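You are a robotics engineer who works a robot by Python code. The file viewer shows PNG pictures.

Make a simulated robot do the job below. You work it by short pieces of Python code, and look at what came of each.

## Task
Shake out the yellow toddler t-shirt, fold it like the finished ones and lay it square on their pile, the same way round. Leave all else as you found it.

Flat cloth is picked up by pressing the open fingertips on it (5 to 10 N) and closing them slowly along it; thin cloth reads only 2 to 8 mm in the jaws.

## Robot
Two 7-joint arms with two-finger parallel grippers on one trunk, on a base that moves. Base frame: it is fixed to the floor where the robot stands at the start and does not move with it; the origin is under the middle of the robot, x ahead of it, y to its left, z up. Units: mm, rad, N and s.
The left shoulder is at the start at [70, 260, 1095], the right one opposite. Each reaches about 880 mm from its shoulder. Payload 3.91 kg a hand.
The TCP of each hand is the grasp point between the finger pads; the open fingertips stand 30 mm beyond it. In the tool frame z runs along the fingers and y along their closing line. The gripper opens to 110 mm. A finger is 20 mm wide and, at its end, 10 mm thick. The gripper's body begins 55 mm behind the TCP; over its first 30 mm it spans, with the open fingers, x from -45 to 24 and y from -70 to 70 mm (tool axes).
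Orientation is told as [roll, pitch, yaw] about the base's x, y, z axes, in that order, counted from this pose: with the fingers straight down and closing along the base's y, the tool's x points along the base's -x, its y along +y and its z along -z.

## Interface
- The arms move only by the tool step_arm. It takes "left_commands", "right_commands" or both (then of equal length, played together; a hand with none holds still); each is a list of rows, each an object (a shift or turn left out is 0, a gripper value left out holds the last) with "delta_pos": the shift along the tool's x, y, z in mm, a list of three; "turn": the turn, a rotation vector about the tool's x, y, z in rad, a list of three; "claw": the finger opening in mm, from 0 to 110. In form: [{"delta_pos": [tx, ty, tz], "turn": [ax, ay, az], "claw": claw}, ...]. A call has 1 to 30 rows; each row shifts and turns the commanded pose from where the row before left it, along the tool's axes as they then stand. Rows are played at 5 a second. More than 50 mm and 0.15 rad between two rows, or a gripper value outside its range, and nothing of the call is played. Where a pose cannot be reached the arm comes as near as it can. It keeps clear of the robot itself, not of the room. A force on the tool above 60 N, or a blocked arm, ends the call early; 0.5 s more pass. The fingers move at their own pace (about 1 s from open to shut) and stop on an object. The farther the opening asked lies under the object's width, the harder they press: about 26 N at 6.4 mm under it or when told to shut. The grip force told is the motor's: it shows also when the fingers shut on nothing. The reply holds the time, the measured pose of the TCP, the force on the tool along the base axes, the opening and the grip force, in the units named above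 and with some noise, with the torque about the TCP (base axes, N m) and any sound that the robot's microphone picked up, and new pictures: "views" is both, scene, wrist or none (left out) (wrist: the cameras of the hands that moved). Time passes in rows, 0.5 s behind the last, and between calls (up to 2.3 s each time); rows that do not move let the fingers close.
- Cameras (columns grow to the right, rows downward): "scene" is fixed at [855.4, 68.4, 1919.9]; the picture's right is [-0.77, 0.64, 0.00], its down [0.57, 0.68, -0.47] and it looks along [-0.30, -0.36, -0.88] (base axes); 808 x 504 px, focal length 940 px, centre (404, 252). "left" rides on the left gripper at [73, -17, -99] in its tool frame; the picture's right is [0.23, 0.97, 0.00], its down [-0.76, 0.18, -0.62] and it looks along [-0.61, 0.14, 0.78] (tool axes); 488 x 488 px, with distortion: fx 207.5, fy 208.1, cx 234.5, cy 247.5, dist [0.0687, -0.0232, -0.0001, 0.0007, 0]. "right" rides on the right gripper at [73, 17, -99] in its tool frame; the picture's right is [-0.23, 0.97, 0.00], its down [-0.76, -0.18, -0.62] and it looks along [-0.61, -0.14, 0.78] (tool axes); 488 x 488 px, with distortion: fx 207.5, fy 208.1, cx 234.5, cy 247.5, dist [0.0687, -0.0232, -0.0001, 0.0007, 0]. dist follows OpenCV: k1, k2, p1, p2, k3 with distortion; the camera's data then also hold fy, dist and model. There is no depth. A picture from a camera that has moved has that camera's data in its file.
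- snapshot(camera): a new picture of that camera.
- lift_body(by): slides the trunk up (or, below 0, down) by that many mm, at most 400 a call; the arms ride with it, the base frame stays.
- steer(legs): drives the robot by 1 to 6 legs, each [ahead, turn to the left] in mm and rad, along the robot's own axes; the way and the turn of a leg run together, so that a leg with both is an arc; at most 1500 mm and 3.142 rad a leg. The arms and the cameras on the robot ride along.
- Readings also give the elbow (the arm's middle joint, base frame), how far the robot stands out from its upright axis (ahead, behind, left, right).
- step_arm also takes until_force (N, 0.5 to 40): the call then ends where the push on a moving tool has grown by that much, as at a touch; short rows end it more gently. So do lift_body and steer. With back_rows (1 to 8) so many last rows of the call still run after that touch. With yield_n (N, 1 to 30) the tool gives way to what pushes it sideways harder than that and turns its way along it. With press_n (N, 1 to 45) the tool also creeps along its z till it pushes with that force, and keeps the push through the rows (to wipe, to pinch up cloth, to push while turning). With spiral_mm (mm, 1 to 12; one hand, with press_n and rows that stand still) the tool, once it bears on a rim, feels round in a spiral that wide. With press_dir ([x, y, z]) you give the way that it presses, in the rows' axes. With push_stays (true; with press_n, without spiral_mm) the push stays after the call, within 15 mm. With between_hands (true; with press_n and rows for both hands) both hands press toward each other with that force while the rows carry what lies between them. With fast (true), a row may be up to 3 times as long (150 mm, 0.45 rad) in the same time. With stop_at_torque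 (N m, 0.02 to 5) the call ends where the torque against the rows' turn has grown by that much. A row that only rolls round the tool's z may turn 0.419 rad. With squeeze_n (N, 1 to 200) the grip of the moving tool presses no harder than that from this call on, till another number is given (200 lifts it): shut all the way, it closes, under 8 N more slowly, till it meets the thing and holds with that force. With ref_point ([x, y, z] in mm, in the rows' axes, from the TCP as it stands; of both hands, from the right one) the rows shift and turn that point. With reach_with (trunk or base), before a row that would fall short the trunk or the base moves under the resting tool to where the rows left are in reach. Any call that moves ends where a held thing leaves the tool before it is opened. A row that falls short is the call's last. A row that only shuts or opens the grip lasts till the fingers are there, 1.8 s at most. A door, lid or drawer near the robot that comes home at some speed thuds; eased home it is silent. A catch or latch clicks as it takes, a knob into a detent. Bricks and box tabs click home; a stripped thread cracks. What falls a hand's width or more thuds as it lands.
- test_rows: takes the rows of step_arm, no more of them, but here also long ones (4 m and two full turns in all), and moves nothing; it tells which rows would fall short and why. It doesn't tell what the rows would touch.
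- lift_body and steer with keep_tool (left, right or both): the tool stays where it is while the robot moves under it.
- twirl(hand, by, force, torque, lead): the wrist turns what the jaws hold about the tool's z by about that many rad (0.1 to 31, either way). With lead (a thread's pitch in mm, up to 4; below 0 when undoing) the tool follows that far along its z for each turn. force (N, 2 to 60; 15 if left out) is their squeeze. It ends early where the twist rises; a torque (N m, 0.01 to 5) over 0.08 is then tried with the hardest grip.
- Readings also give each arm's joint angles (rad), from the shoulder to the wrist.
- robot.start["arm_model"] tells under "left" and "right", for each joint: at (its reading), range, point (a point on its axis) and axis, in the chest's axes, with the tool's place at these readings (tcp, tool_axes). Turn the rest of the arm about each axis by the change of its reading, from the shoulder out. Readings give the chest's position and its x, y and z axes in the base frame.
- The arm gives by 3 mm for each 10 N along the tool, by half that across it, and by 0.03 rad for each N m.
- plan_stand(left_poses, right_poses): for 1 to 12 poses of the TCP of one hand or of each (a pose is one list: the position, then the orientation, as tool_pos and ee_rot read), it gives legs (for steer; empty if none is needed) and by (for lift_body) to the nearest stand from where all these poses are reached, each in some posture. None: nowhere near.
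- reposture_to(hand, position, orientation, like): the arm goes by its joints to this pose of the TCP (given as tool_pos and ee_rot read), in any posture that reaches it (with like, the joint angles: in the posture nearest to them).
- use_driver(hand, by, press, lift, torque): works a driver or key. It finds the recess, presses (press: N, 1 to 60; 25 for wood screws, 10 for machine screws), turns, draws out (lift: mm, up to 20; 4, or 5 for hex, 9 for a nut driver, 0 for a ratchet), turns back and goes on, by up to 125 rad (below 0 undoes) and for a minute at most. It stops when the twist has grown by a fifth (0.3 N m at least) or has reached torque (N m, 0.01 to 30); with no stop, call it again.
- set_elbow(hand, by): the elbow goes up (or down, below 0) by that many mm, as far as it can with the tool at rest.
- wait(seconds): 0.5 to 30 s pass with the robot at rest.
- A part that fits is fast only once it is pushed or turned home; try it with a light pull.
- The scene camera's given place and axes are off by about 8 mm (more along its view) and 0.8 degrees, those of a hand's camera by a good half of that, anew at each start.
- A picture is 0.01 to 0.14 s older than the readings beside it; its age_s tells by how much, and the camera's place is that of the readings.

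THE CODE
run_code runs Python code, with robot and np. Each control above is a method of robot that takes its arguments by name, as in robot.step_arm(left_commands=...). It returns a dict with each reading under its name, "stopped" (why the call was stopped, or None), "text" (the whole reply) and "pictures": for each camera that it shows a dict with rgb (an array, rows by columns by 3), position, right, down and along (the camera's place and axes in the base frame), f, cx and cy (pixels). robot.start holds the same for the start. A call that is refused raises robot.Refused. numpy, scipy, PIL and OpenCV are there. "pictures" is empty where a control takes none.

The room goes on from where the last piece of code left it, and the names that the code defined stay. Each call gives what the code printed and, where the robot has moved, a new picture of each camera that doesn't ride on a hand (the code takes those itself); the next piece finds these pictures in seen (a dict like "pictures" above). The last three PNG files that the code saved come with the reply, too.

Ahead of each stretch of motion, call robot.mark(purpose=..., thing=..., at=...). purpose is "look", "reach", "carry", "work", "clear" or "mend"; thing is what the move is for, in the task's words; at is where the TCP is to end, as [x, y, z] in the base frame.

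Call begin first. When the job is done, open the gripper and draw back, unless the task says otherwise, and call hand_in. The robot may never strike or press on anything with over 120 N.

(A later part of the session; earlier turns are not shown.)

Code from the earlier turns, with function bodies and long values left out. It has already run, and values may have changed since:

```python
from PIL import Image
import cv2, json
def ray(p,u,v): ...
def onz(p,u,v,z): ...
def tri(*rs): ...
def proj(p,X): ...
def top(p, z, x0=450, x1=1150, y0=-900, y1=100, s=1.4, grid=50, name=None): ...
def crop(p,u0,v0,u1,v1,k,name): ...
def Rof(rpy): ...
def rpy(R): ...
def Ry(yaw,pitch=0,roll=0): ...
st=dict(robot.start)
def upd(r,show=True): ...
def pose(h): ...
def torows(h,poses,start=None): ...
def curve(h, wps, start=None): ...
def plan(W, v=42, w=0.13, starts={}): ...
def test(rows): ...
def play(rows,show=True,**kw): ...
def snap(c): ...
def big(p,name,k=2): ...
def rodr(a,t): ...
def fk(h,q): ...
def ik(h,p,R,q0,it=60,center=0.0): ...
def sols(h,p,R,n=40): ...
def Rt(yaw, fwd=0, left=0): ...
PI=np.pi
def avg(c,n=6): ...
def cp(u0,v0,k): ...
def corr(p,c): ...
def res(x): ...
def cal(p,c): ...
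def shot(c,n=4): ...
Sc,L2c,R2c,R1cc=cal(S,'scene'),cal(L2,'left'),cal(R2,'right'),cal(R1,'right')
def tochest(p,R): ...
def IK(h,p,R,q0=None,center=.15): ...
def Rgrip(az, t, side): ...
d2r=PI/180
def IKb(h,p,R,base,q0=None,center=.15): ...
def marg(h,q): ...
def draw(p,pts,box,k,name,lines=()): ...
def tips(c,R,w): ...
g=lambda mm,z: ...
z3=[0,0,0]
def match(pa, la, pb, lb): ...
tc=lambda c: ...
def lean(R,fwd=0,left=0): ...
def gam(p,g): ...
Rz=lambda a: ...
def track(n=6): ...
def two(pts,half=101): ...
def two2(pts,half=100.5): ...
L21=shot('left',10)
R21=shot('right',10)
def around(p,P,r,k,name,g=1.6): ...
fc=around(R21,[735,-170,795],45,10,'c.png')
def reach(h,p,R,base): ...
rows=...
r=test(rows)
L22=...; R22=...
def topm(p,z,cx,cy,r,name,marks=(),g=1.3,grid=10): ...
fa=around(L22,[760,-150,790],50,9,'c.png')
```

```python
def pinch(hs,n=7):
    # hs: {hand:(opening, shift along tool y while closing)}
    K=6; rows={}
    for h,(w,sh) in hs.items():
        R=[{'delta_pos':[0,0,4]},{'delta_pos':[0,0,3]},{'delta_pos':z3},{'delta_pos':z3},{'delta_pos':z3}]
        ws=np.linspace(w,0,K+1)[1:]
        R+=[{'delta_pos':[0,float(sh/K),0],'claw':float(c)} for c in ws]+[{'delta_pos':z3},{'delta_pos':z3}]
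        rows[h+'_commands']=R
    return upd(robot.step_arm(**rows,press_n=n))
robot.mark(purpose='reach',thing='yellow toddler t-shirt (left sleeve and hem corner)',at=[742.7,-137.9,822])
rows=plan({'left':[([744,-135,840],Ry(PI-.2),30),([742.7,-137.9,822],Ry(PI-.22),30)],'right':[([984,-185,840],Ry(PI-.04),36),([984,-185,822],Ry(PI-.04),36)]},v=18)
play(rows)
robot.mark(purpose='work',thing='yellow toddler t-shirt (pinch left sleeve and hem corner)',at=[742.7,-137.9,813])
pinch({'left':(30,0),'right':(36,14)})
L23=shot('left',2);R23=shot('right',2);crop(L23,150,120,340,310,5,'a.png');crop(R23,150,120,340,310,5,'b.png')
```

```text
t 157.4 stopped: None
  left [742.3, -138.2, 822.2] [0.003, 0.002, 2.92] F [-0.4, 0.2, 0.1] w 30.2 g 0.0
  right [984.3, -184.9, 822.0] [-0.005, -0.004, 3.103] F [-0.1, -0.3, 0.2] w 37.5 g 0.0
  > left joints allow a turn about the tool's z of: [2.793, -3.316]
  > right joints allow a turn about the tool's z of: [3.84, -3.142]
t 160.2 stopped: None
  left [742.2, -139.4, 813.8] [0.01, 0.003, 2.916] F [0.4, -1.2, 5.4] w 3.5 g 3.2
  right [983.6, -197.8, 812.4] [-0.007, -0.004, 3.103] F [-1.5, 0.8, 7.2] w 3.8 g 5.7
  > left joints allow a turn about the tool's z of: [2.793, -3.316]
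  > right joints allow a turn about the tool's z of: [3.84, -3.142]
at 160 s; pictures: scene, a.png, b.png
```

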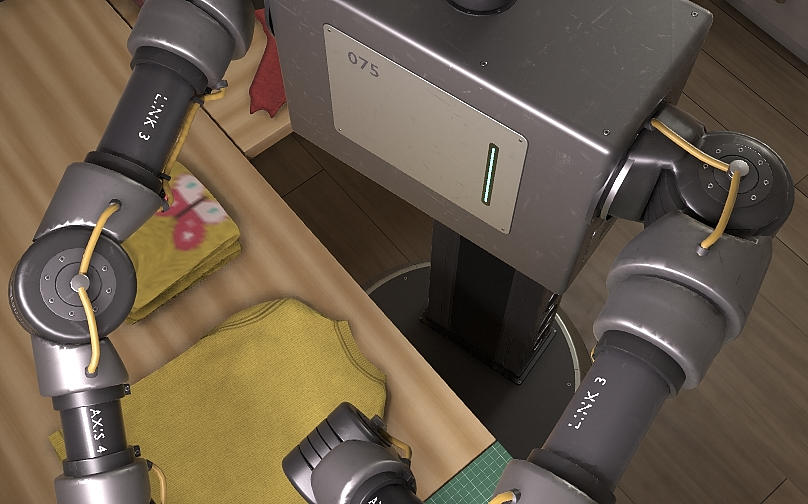

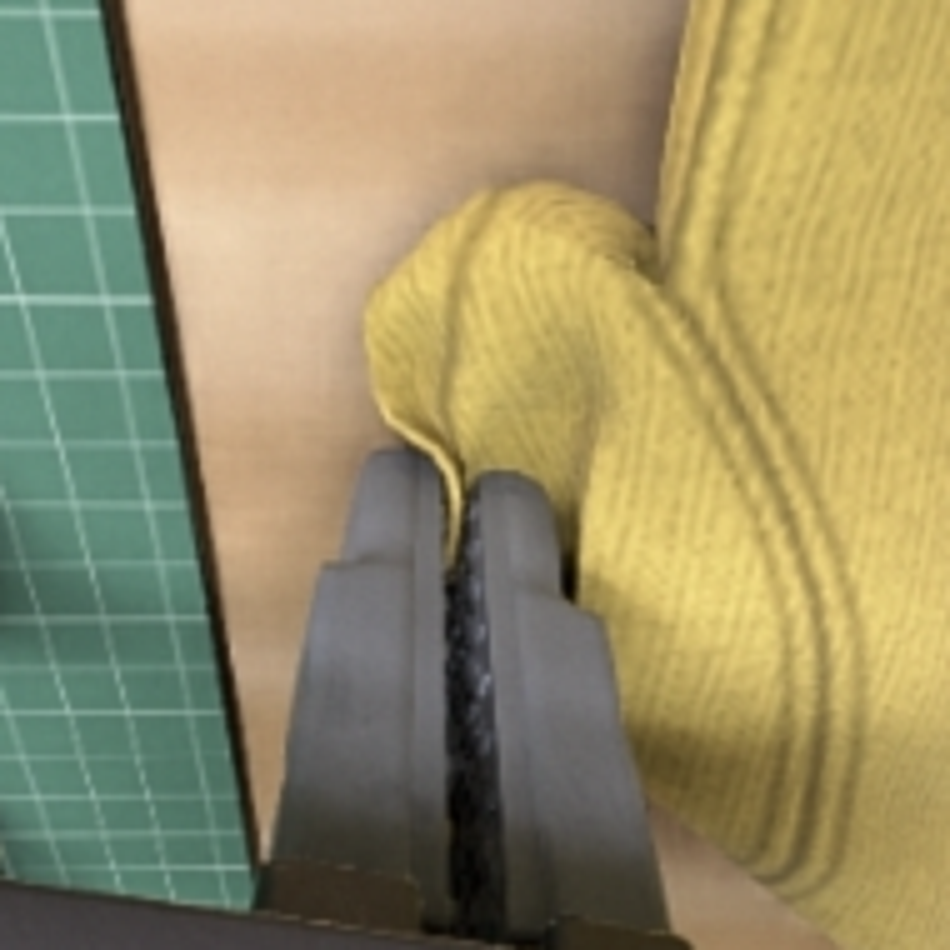

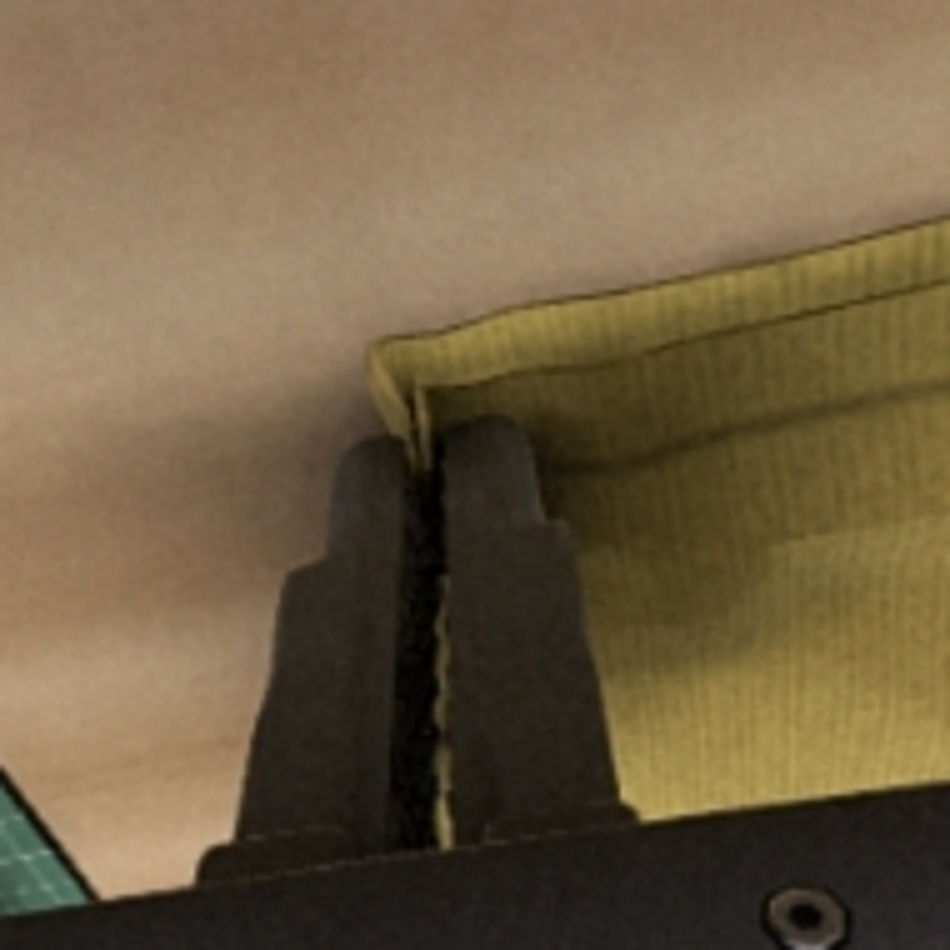

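```python
def arc(h,yf,yend,xend,hmid,zend,yaw0,yaw1,N=14,xpow=.6):
    p,R=pose(h); x0,y0,z0=p-[0,0,30]; out=[]
    for i in range(1,N+1):
        a=i/N; s=.5*a+.25*(1-np.cos(PI*a)); al=PI*s
        c=np.cos(al); y=yf+(y0-yf)*c if c>0 else yf-(yend-yf)*c
        z=z0+(zend-z0)*s+(hmid-(zend-z0)/2)*np.sin(al)
        out.append((np.array([x0+(xend-x0)*s**xpow,y,z+30]),Ry(yaw0+(yaw1-yaw0)*s),0))
    return out
A={'left':arc('left',-228,-324,706,102,806,PI-.22,PI+.35,N=16),'right':arc('right',-232,-260,982,33,797,PI-.04,PI-.04,N=16)}
rows={h:torows(h,A[h]) for h in A}; r=test(rows)
if 'every row' in r['text']:
    robot.mark(purpose='work',thing='yellow toddler t-shirt (fold the left side in)',at=list(A['left'][-1][0]))
    play(rows)
    L24=shot('left',2);R24=shot('right',2);big(L24,'l.png');big(R24,'r.png')
```

```text
16 rows; every row is in reach
t 163.8 stopped: None
  left [708.2, -323.1, 831.9] [-0.009, 0.005, -2.786] F [0.6, 0.2, 0.4] w 2.4 g 25.9
  right [981.5, -260.5, 823.6] [0.007, -0.004, 3.101] F [-1.1, -0.3, 0.3] w 3.8 g 4.8
  > left joints allow a turn about the tool's z of: [3.665, -2.269]
  > right joints allow a turn about the tool's z of: [3.316, -3.142]
at 164 s; pictures: scene, l.png, r.png
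```

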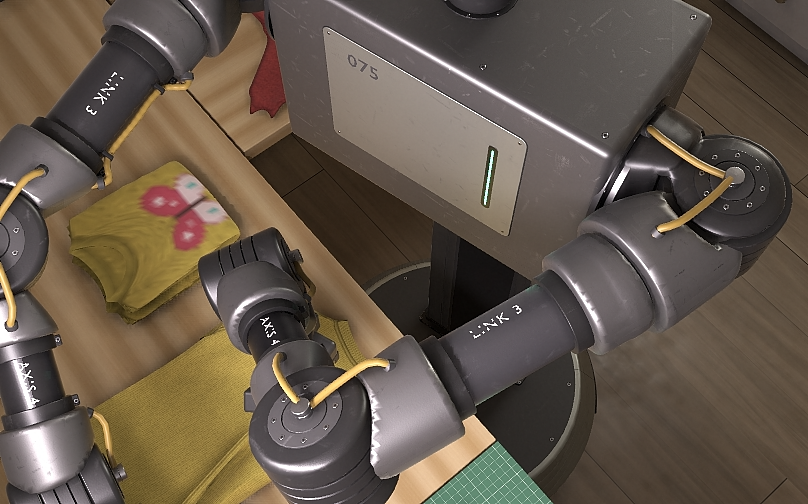

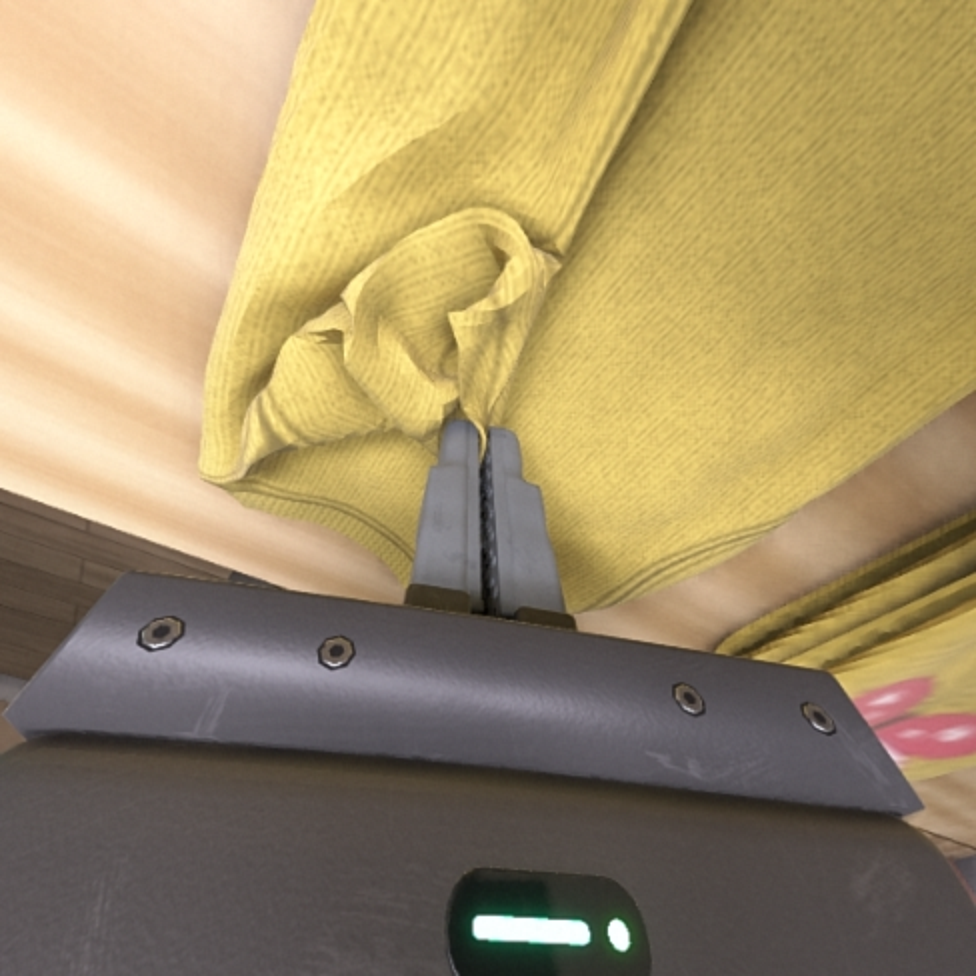

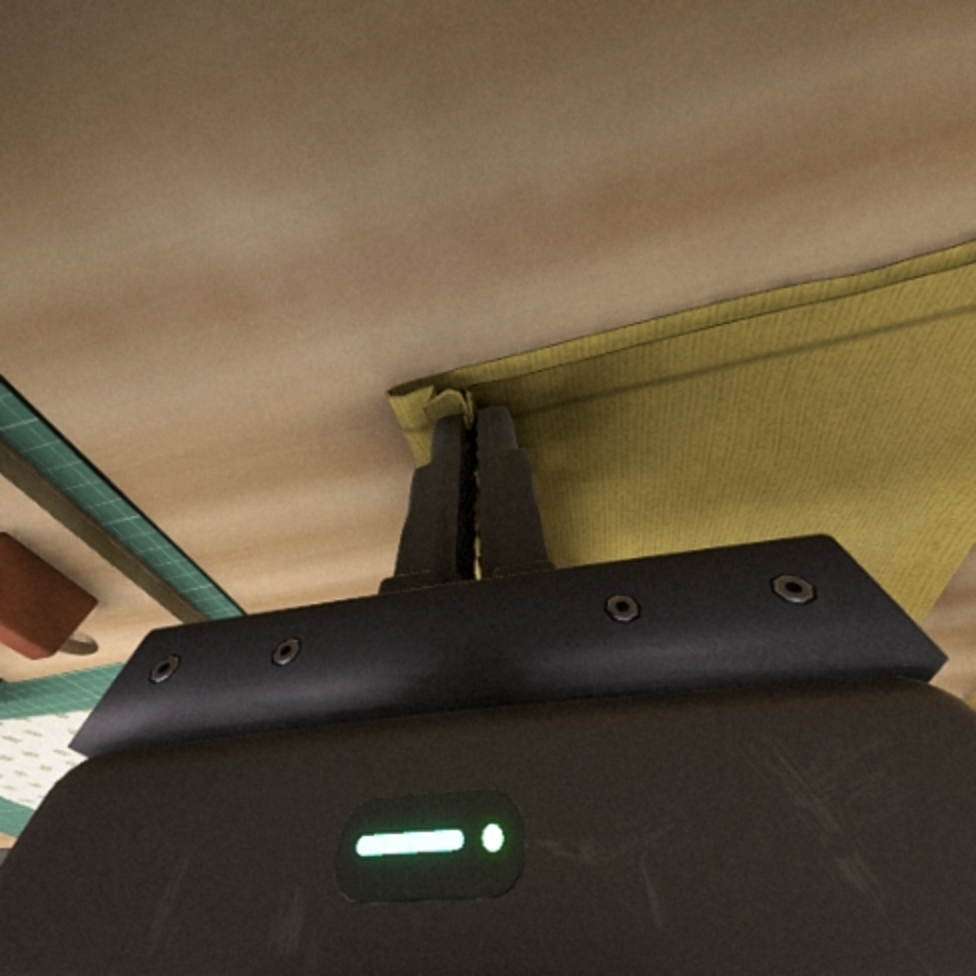

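```python
L24=shot('left',8);S24=shot('scene',2)
crop(gam(L24,1.6),90,80,300,270,5,'a.png')
top(gam(L24,1.4),795,x0=590,x1=900,y0=-480,y1=-170,s=3,grid=20,name='b.png')
top(S24,790,x0=540,x1=1040,y0=-560,y1=-60,s=2,grid=50,name='c.png')
```

```text
at 164 s; pictures: a.png, b.png, c.png
```

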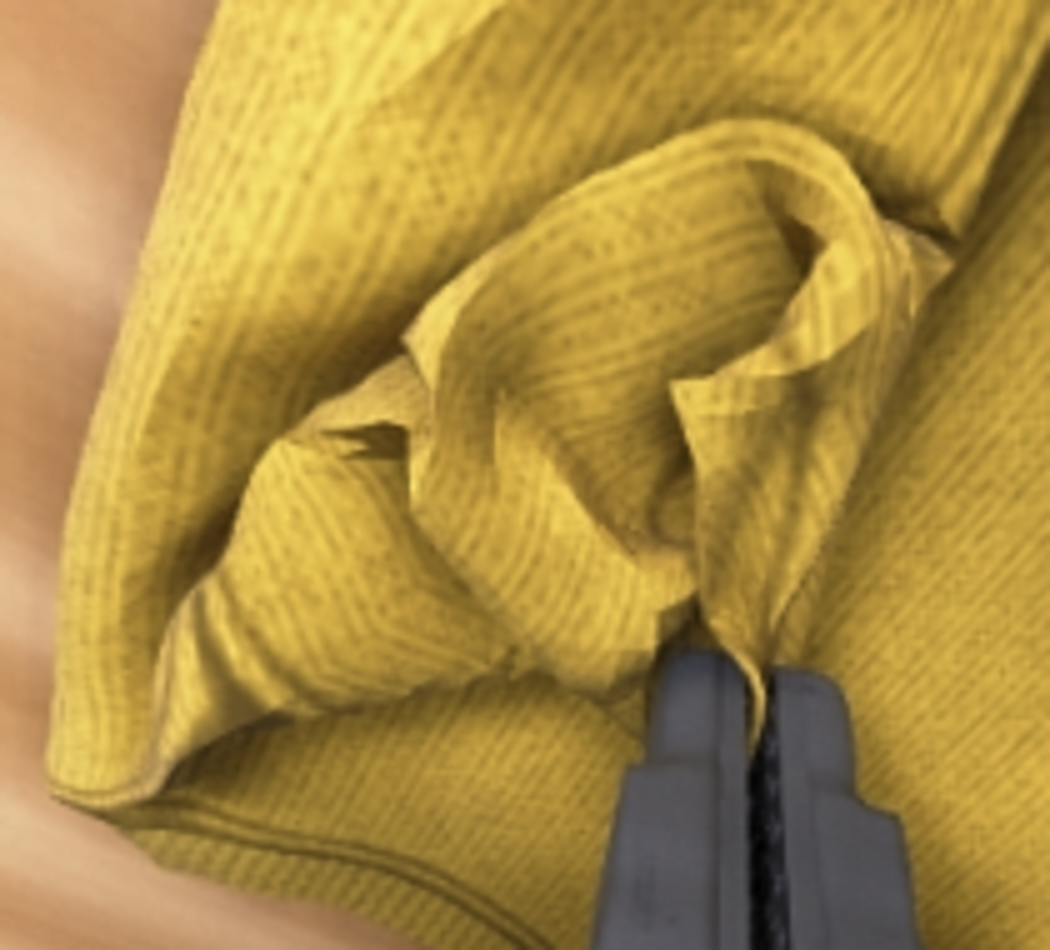

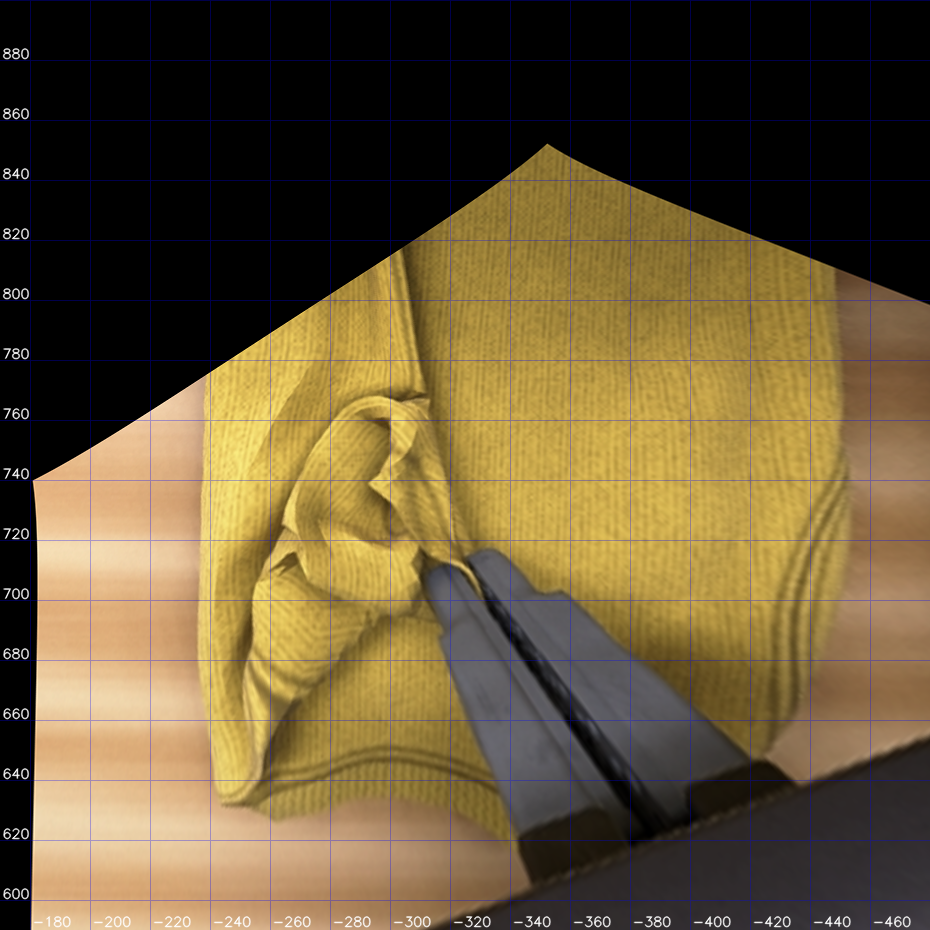

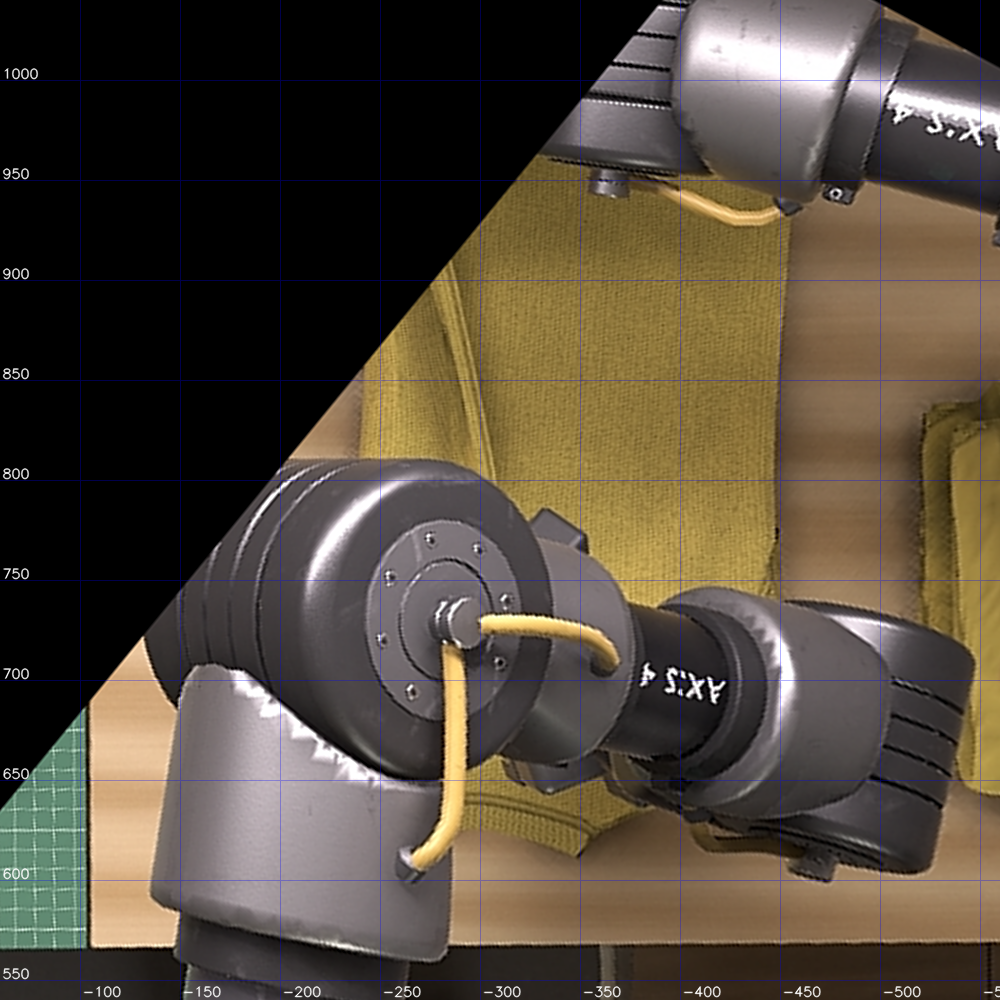

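```python
print('fold at hem',onz(R24,194,196,785).round())
pr,Rr_=pose('right')
robot.mark(purpose='clear',thing='yellow toddler t-shirt (let the hem corner go)',at=[982,-290,850])
Wr=[(pr+[0,-1,-2],Rr_,16),(pr+[0,-4,-3],Rr_,16),(pr+[0,-14,-3],Rr_,16),(pr+[0,-25,-3],Rr_,16),(pr+[0,-34,2],Rr_,16),(pr+[0,-37,25],Rr_,30),(pr+[-5,-40,55],Rr_,30)]
play({'right':torows('right',Wr)})
R25=shot('right',2);big(R25,'r.png')
```

```text
fold at hem [1002. -234.  785.]
t 165.7 stopped: None
  left [707.9, -323.3, 832.2] [-0.009, 0.003, -2.786] F [-0.1, 0.1, 0.3] w 2.4 g 26.1
  right [976.4, -301.0, 879.1] [0.005, -0.002, 3.101] F [-0.4, 0.2, -0.1] w 29.7 g 0.0
  > right joints allow a turn about the tool's z of: [3.142, -3.142]
at 166 s; pictures: scene, r.png
```

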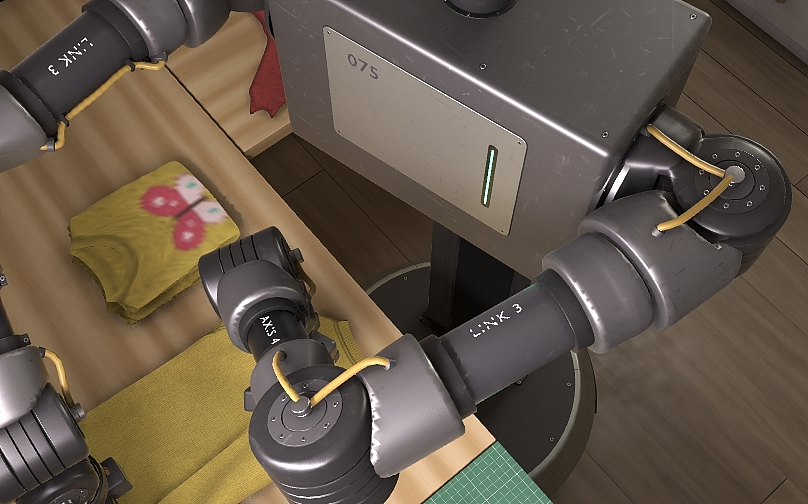

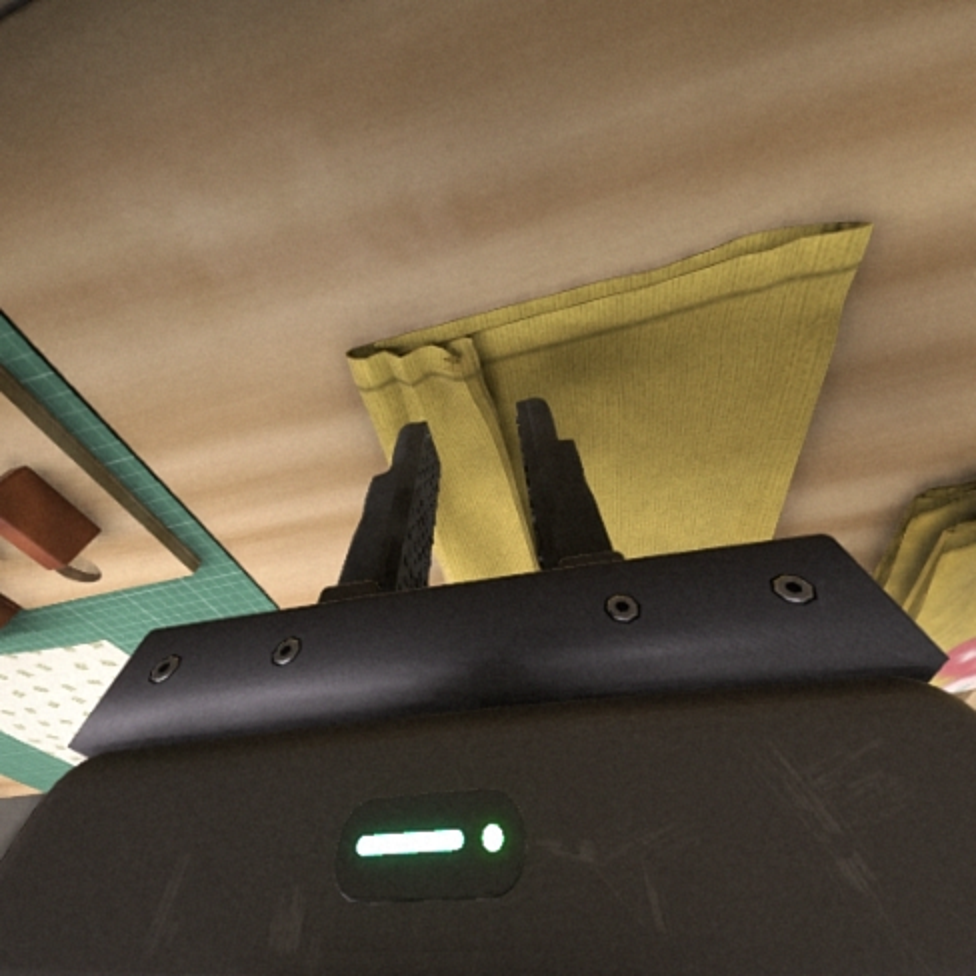

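```python
WL=[([712,-290,885],Ry(PI+.25)),([715,-238,935],Ry(PI+.1))]
WR=[([880,-420,930],lean(Ry(135*d2r),0,.25),36),([760,-455,915],lean(Ry(100*d2r),0,.55),36)]
rows=plan({'left':WL,'right':WR},v=36); r=test(rows)
if 'every row' in r['text']:
    robot.mark(purpose='mend',thing='yellow toddler t-shirt (straighten the left sleeve)',at=[715,-238,935])
    play(rows)
    L26=shot('left',3);R26=shot('right',3);big(gam(L26,1.3),'l.png');big(R26,'r.png')
```

```text
12 rows; right hand would fall short: row 12 (row 12: joint 3, 4 at its end (1 is at the shoulder); short by 14.0 mm and 0.07 rad; the last pose is in reach with the trunk moved by 50.0 mm; with reach_with the robot looks for a place from which the rows are in reach)
at 166 s; pictures: scene
```

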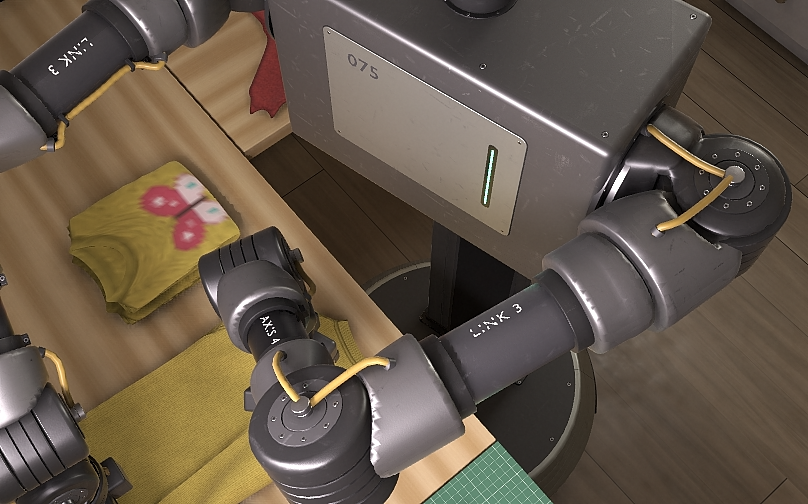

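```python
WR=[([890,-410,920],lean(Ry(145*d2r),0,.25),36),([800,-440,895],lean(Ry(115*d2r),-.15,.5),36)]
rows=plan({'left':WL,'right':WR},v=36); r=test(rows)
if 'every row' in r['text']:
    robot.mark(purpose='mend',thing='yellow toddler t-shirt (straighten the left sleeve)',at=[715,-238,935])
    play(rows)
    L26=shot('left',3);R26=shot('right',3);big(gam(L26,1.3),'l.png');big(R26,'r.png')
```

```text
10 rows; every row is in reach
t 168.2 stopped: None
  left [715.1, -237.6, 935.0] [0.002, 0.0, -3.039] F [0.0, -0.1, 0.1] w 2.4 g 25.3
  right [799.0, -438.9, 894.5] [-0.084, -0.51, 2.023] F [-0.3, -0.3, 0.6] w 35.9 g 0.0
  > left joints allow a turn about the tool's z of: [3.491, -2.443]
  > right joints allow a turn about the tool's z of: [1.92, -4.014]
at 169 s; pictures: scene, l.png, r.png
```

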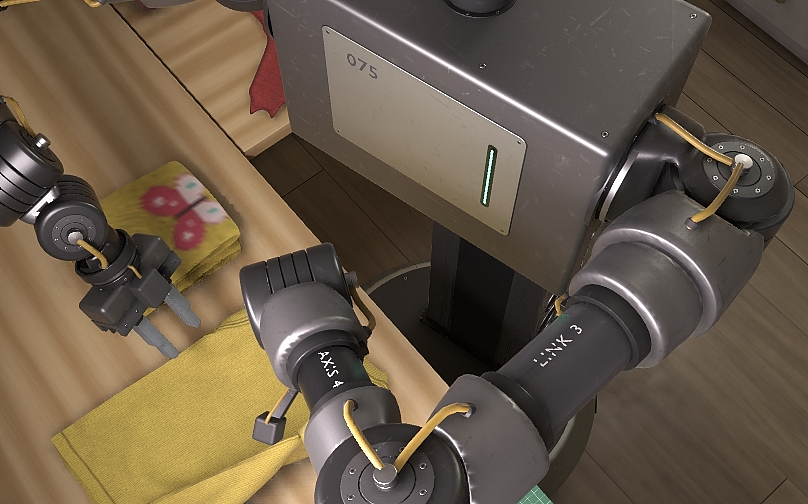

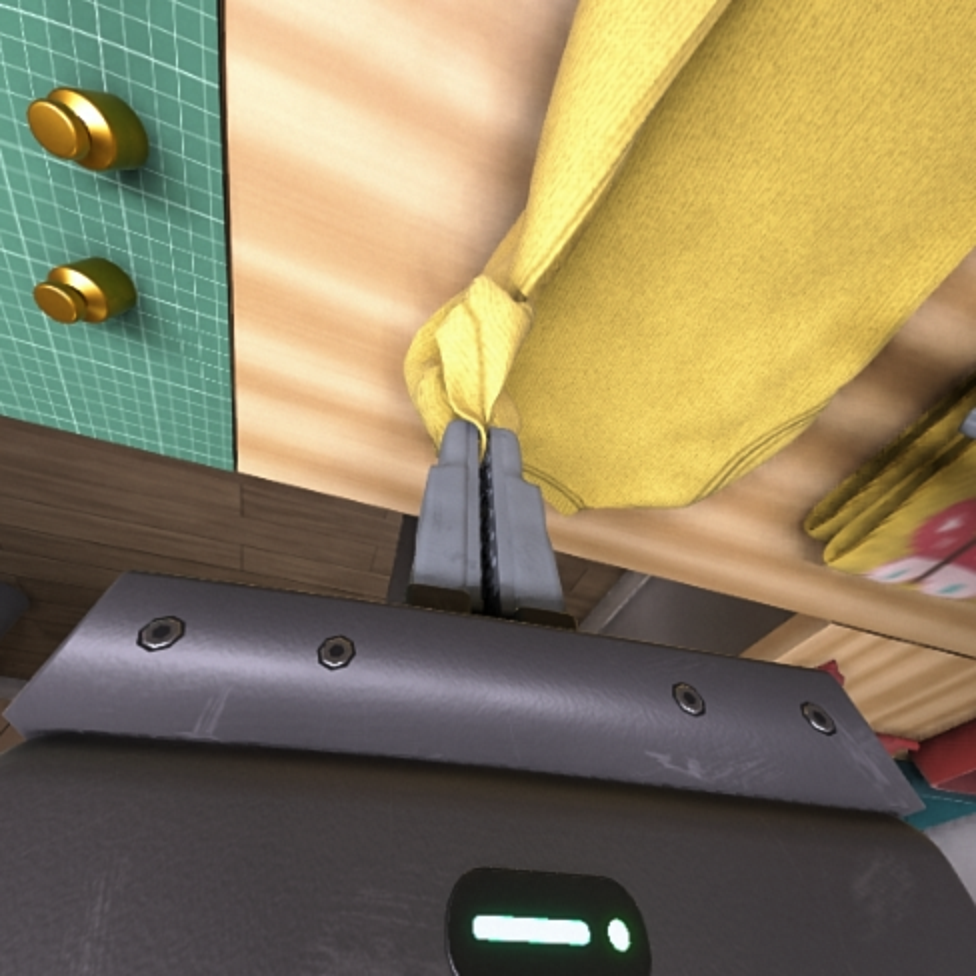

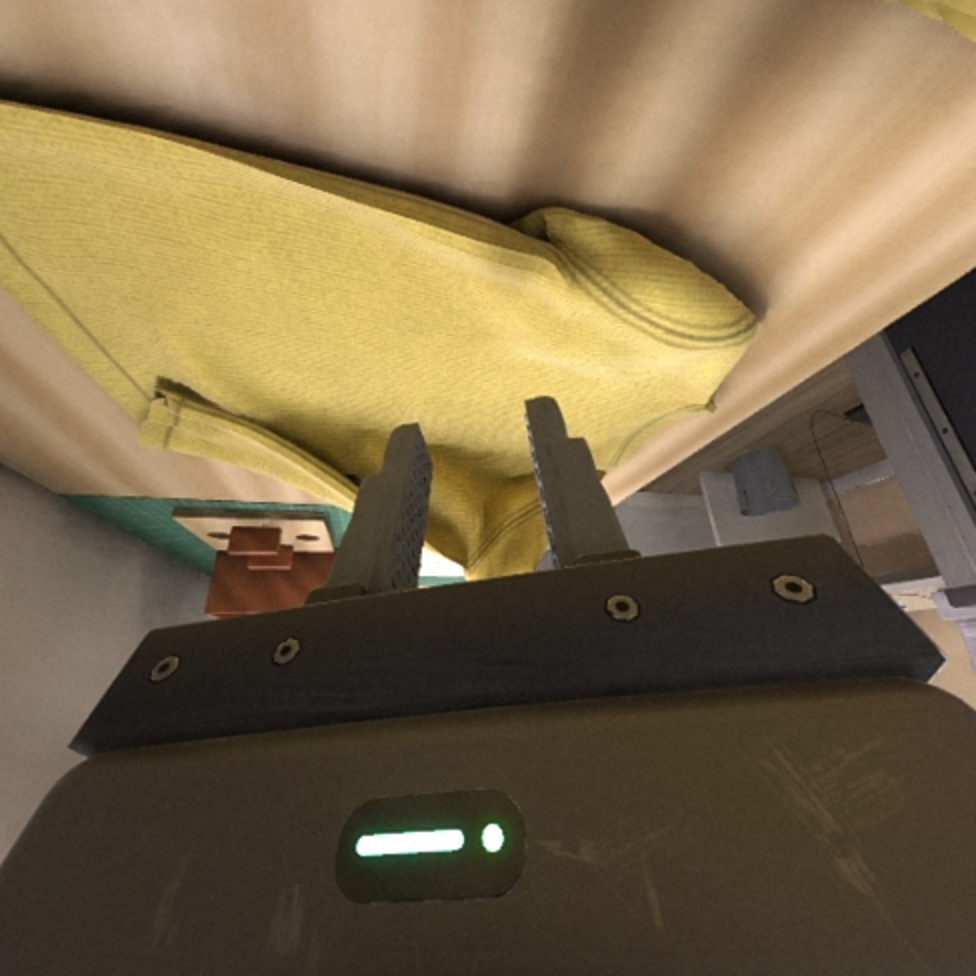

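```python
L26=shot('left',8);R26=shot('right',8);S26=shot('scene',2)
crop(gam(L26,1.8),185,105,295,245,7.5,'a.png');crop(gam(R26,1.2),170,200,320,300,7,'b.png');crop(S26,220,370,330,480,8,'c.png')
```

```text
at 169 s; pictures: a.png, b.png, c.png
```

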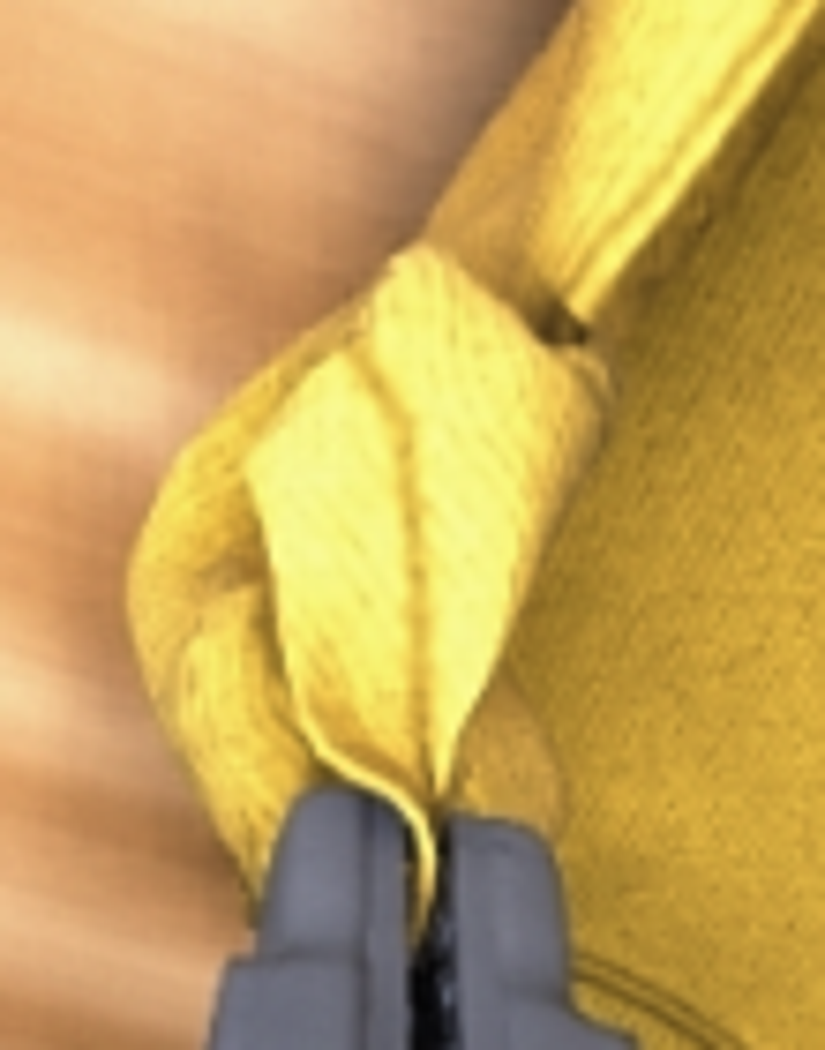

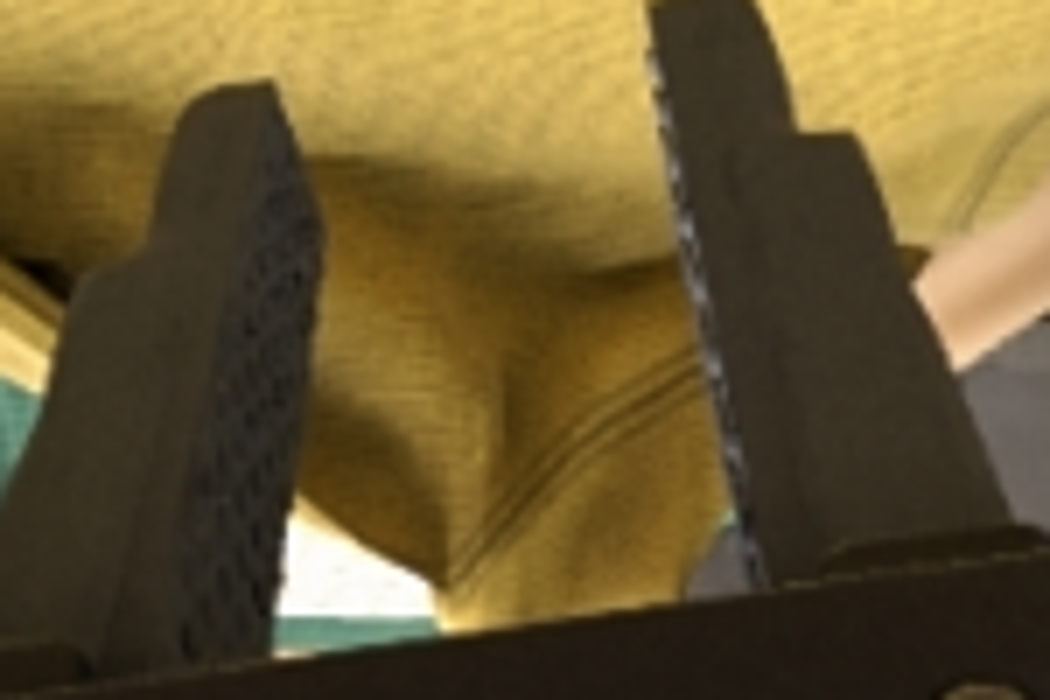

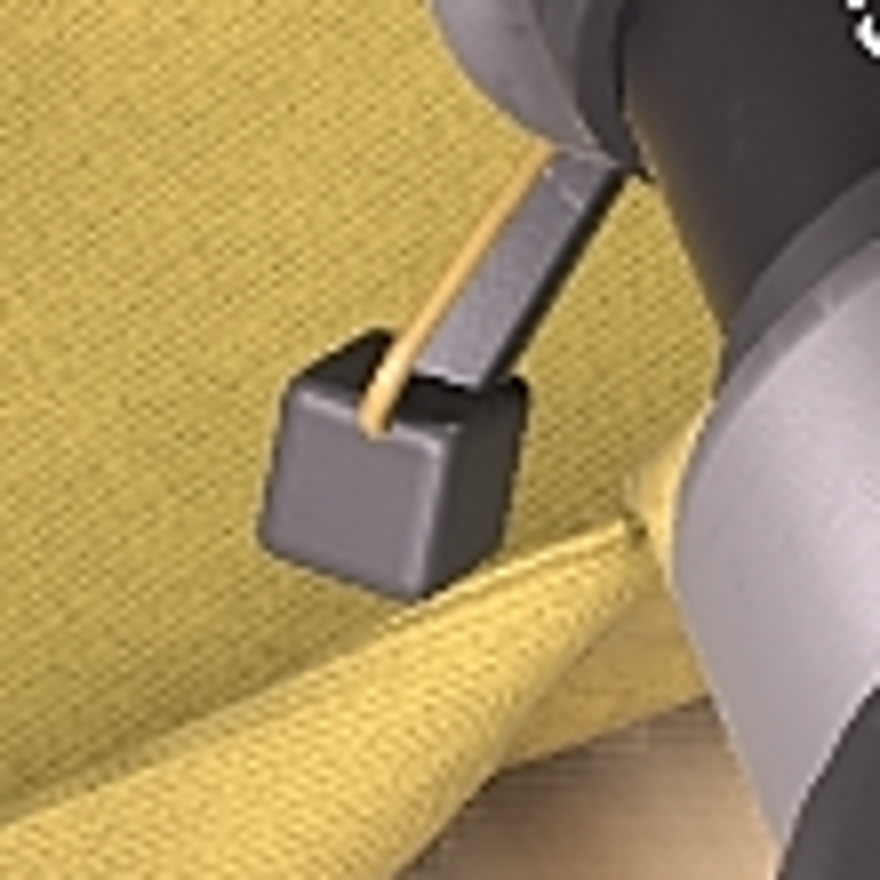

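```python
WL=[([722,-196,895],Ry(PI+.05)),([720,-232,903],Ry(PI+.15)),([716,-275,872],Ry(PI+.28)),([714,-298,833],Ry(PI+.35))]
rows=plan({'left':WL},v=20); r=test(rows)
robot.mark(purpose='work',thing='yellow toddler t-shirt (lay the left sleeve in)',at=[714,-298,833])
play(rows)
L27=shot('left',6);R27=shot('right',6)
crop(gam(L27,1.6),90,80,300,270,5,'a.png')
top(gam(L27,1.4),795,x0=590,x1=900,y0=-480,y1=-170,s=3,grid=20,name='b.png');crop(gam(R27,1.2),170,200,320,300,7,'c.png')
```

```text
10 rows; every row is in reach
t 171.0 stopped: None
  left [713.7, -298.8, 832.9] [-0.004, -0.005, -2.798] F [-0.2, 0.1, 0.1] w 2.4 g 25.6
  right [799.4, -439.4, 894.3] [-0.084, -0.51, 2.025] F [-0.5, -0.1, 0.6] w 35.9 g 0.1
  > left joints allow a turn about the tool's z of: [3.665, -2.269]
at 171 s; pictures: scene, a.png, b.png, c.png
```

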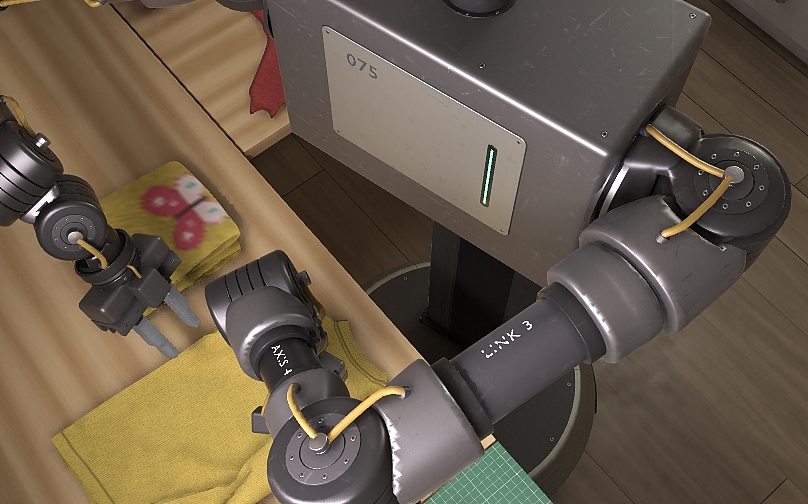

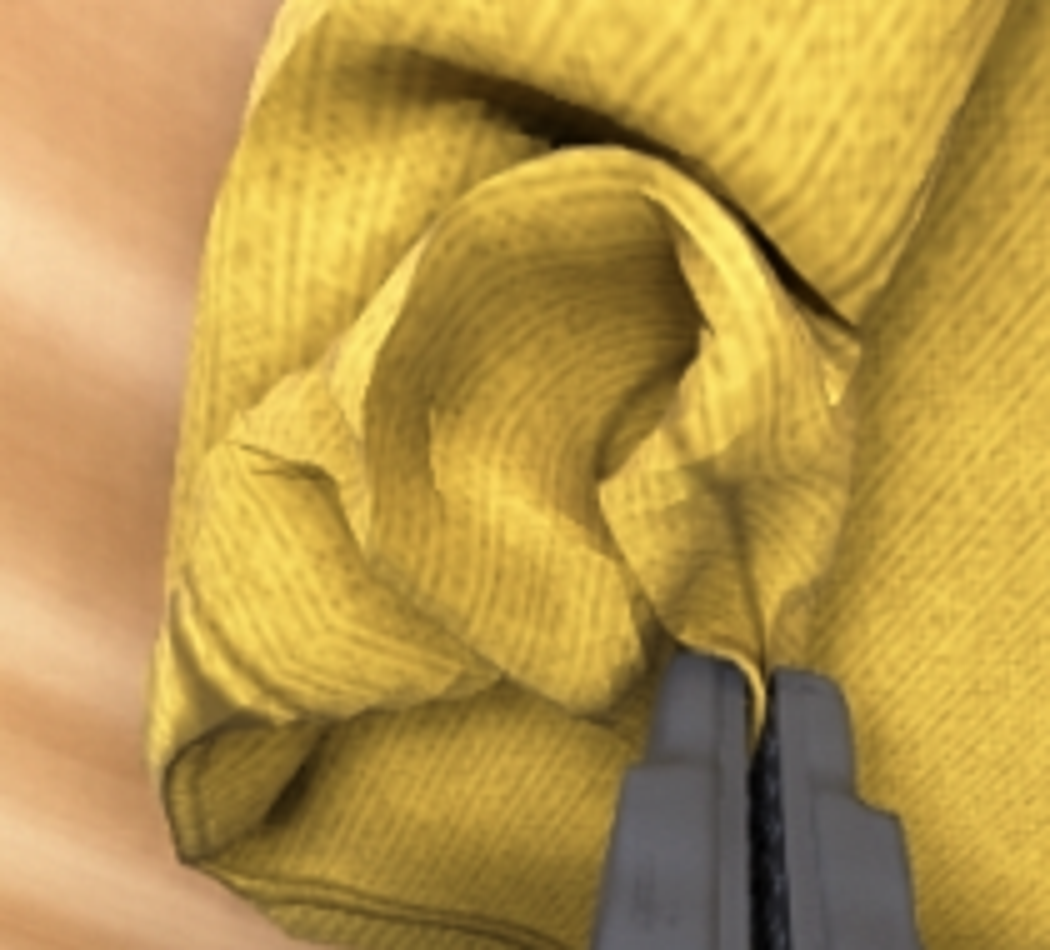

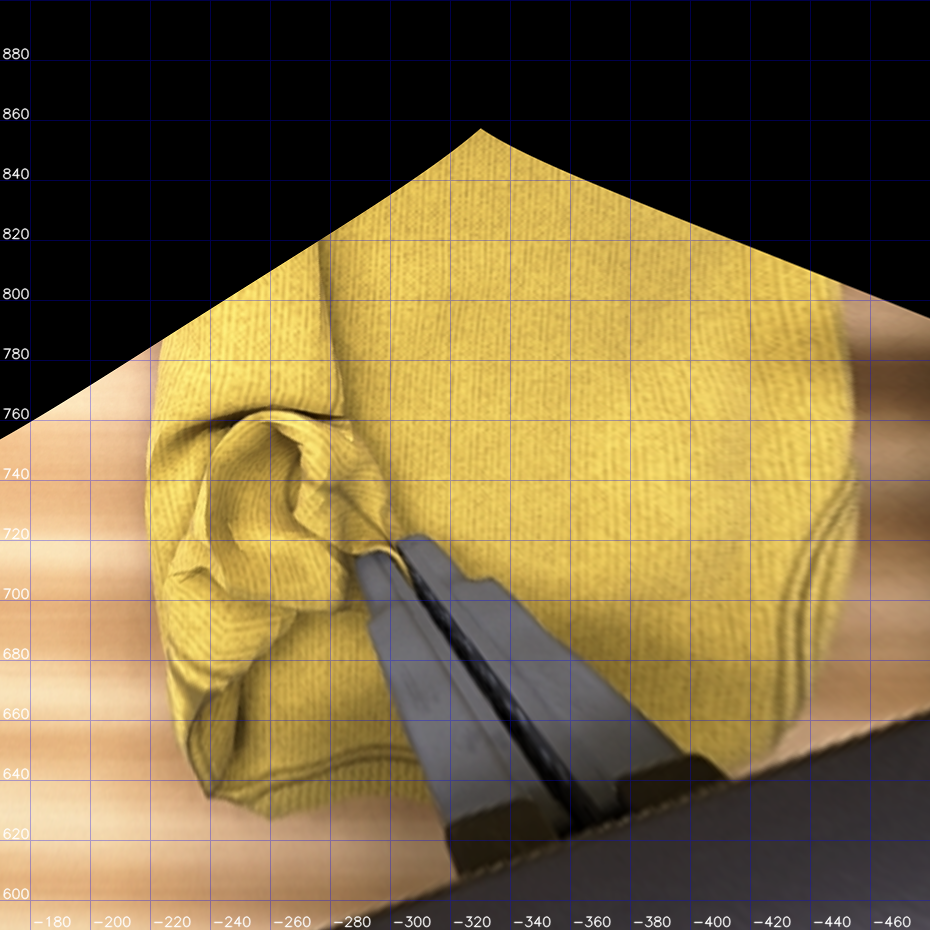

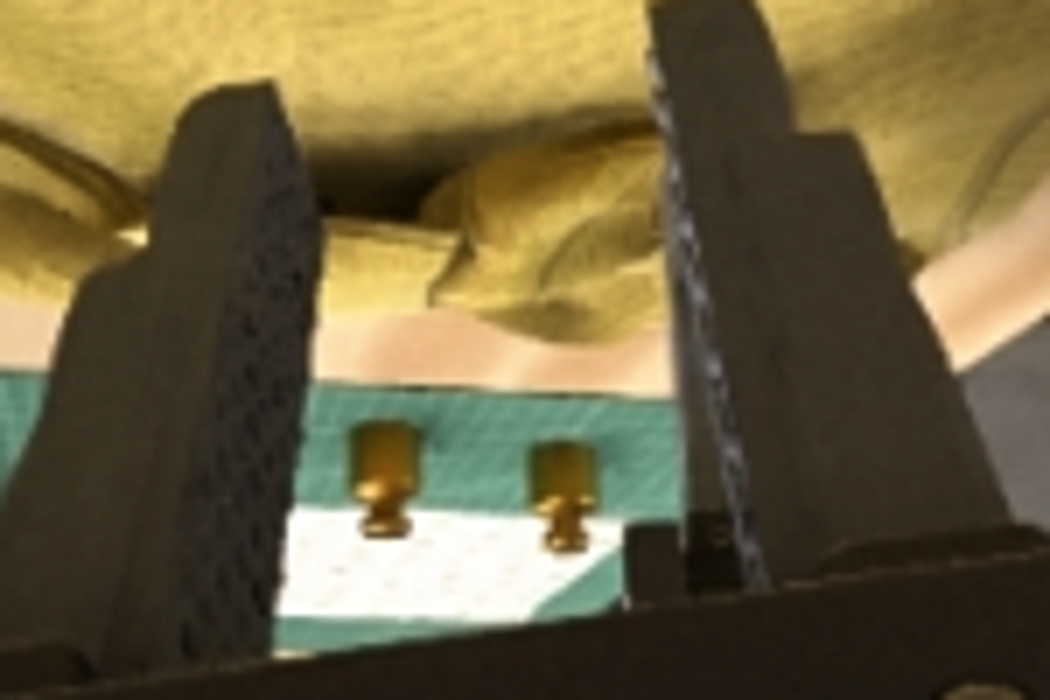

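```python
la=cp(90,80,5);rb=cp(170,200,7)
print('armpit',tri(ray(L27,*la(855,325)),ray(R27,*rb(432,300))))
print('rim');match(R27,[rb(500,328),rb(570,342),rb(640,335)],L27,[la(*p) for p in[(800,340),(720,210),(620,150),(500,175),(430,230),(370,390),(370,560),(500,680)]])
print('flap edge');match(R27,[rb(340,222),rb(400,228)],L27,[la(*p) for p in[(1010,0),(930,190),(880,300)]])
print('flap top');match(R27,[rb(340,310),rb(400,308)],L27,[la(*p) for p in[(290,0),(250,110),(210,240)]])
```

```text
armpit (array([ 767.6 , -278.03,  823.53]), [np.float64(2.21343536029156), np.float64(2.2134353602914447)])
rim
   [ 745.6 -241.3  813.3] 0.0
   [ 729.  -243.2  816.8] 0.1
   [ 714.5 -251.8  817.6] 0.0
flap edge
   [ 789.3 -278.2  806.7] 0.0
   [ 776.7 -280.6  808.3] 0.1
flap top
   [ 768.8 -222.5  804.8] 12.7
   [ 760.7 -221.5  801.7] 5.3
at 171 s; pictures: none, as the robot has not moved
```

```python
Rq=Ry(PI+.35)
robot.mark(purpose='clear',thing='yellow toddler t-shirt (let the left cuff go)',at=[730,-320,900])
W=[([720,-301,828],Rq,0),([724,-304,823],Rq,0),([724,-304,822],Rq,16),([725,-308,821],Rq,16),([727,-318,821],Rq,16),([729,-329,821],Rq,16),([730,-337,828],Rq,16),([730,-335,855],Ry(PI+.27),16),([728,-310,885],Ry(PI+.15),16),([725,-285,895],Ry(PI+.05),16)]
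rows={'left':torows('left',W)};r=test(rows)
if 'every row' in r['text']:
    play(rows)
    L28=shot('left',6);R28=shot('right',6)
    crop(gam(L28,1.6),110,80,330,290,4.6,'a.png')
    top(gam(L28,1.4),800,x0=590,x1=900,y0=-480,y1=-170,s=3,grid=20,name='b.png');crop(gam(R28,1.2),170,200,320,300,7,'c.png')
```

```text
10 rows; every row is in reach
t 173.6 stopped: None
  left [724.4, -284.2, 895.1] [0.004, 0.009, -3.089] F [0.1, 0.0, -0.1] w 16.5 g 0.0
  right [799.4, -439.2, 894.3] [-0.084, -0.51, 2.025] F [-0.7, -0.2, 0.7] w 35.9 g 0.0
  > left joints allow a turn about the tool's z of: [3.491, -2.618]
at 174 s; pictures: scene, a.png, b.png, c.png
```

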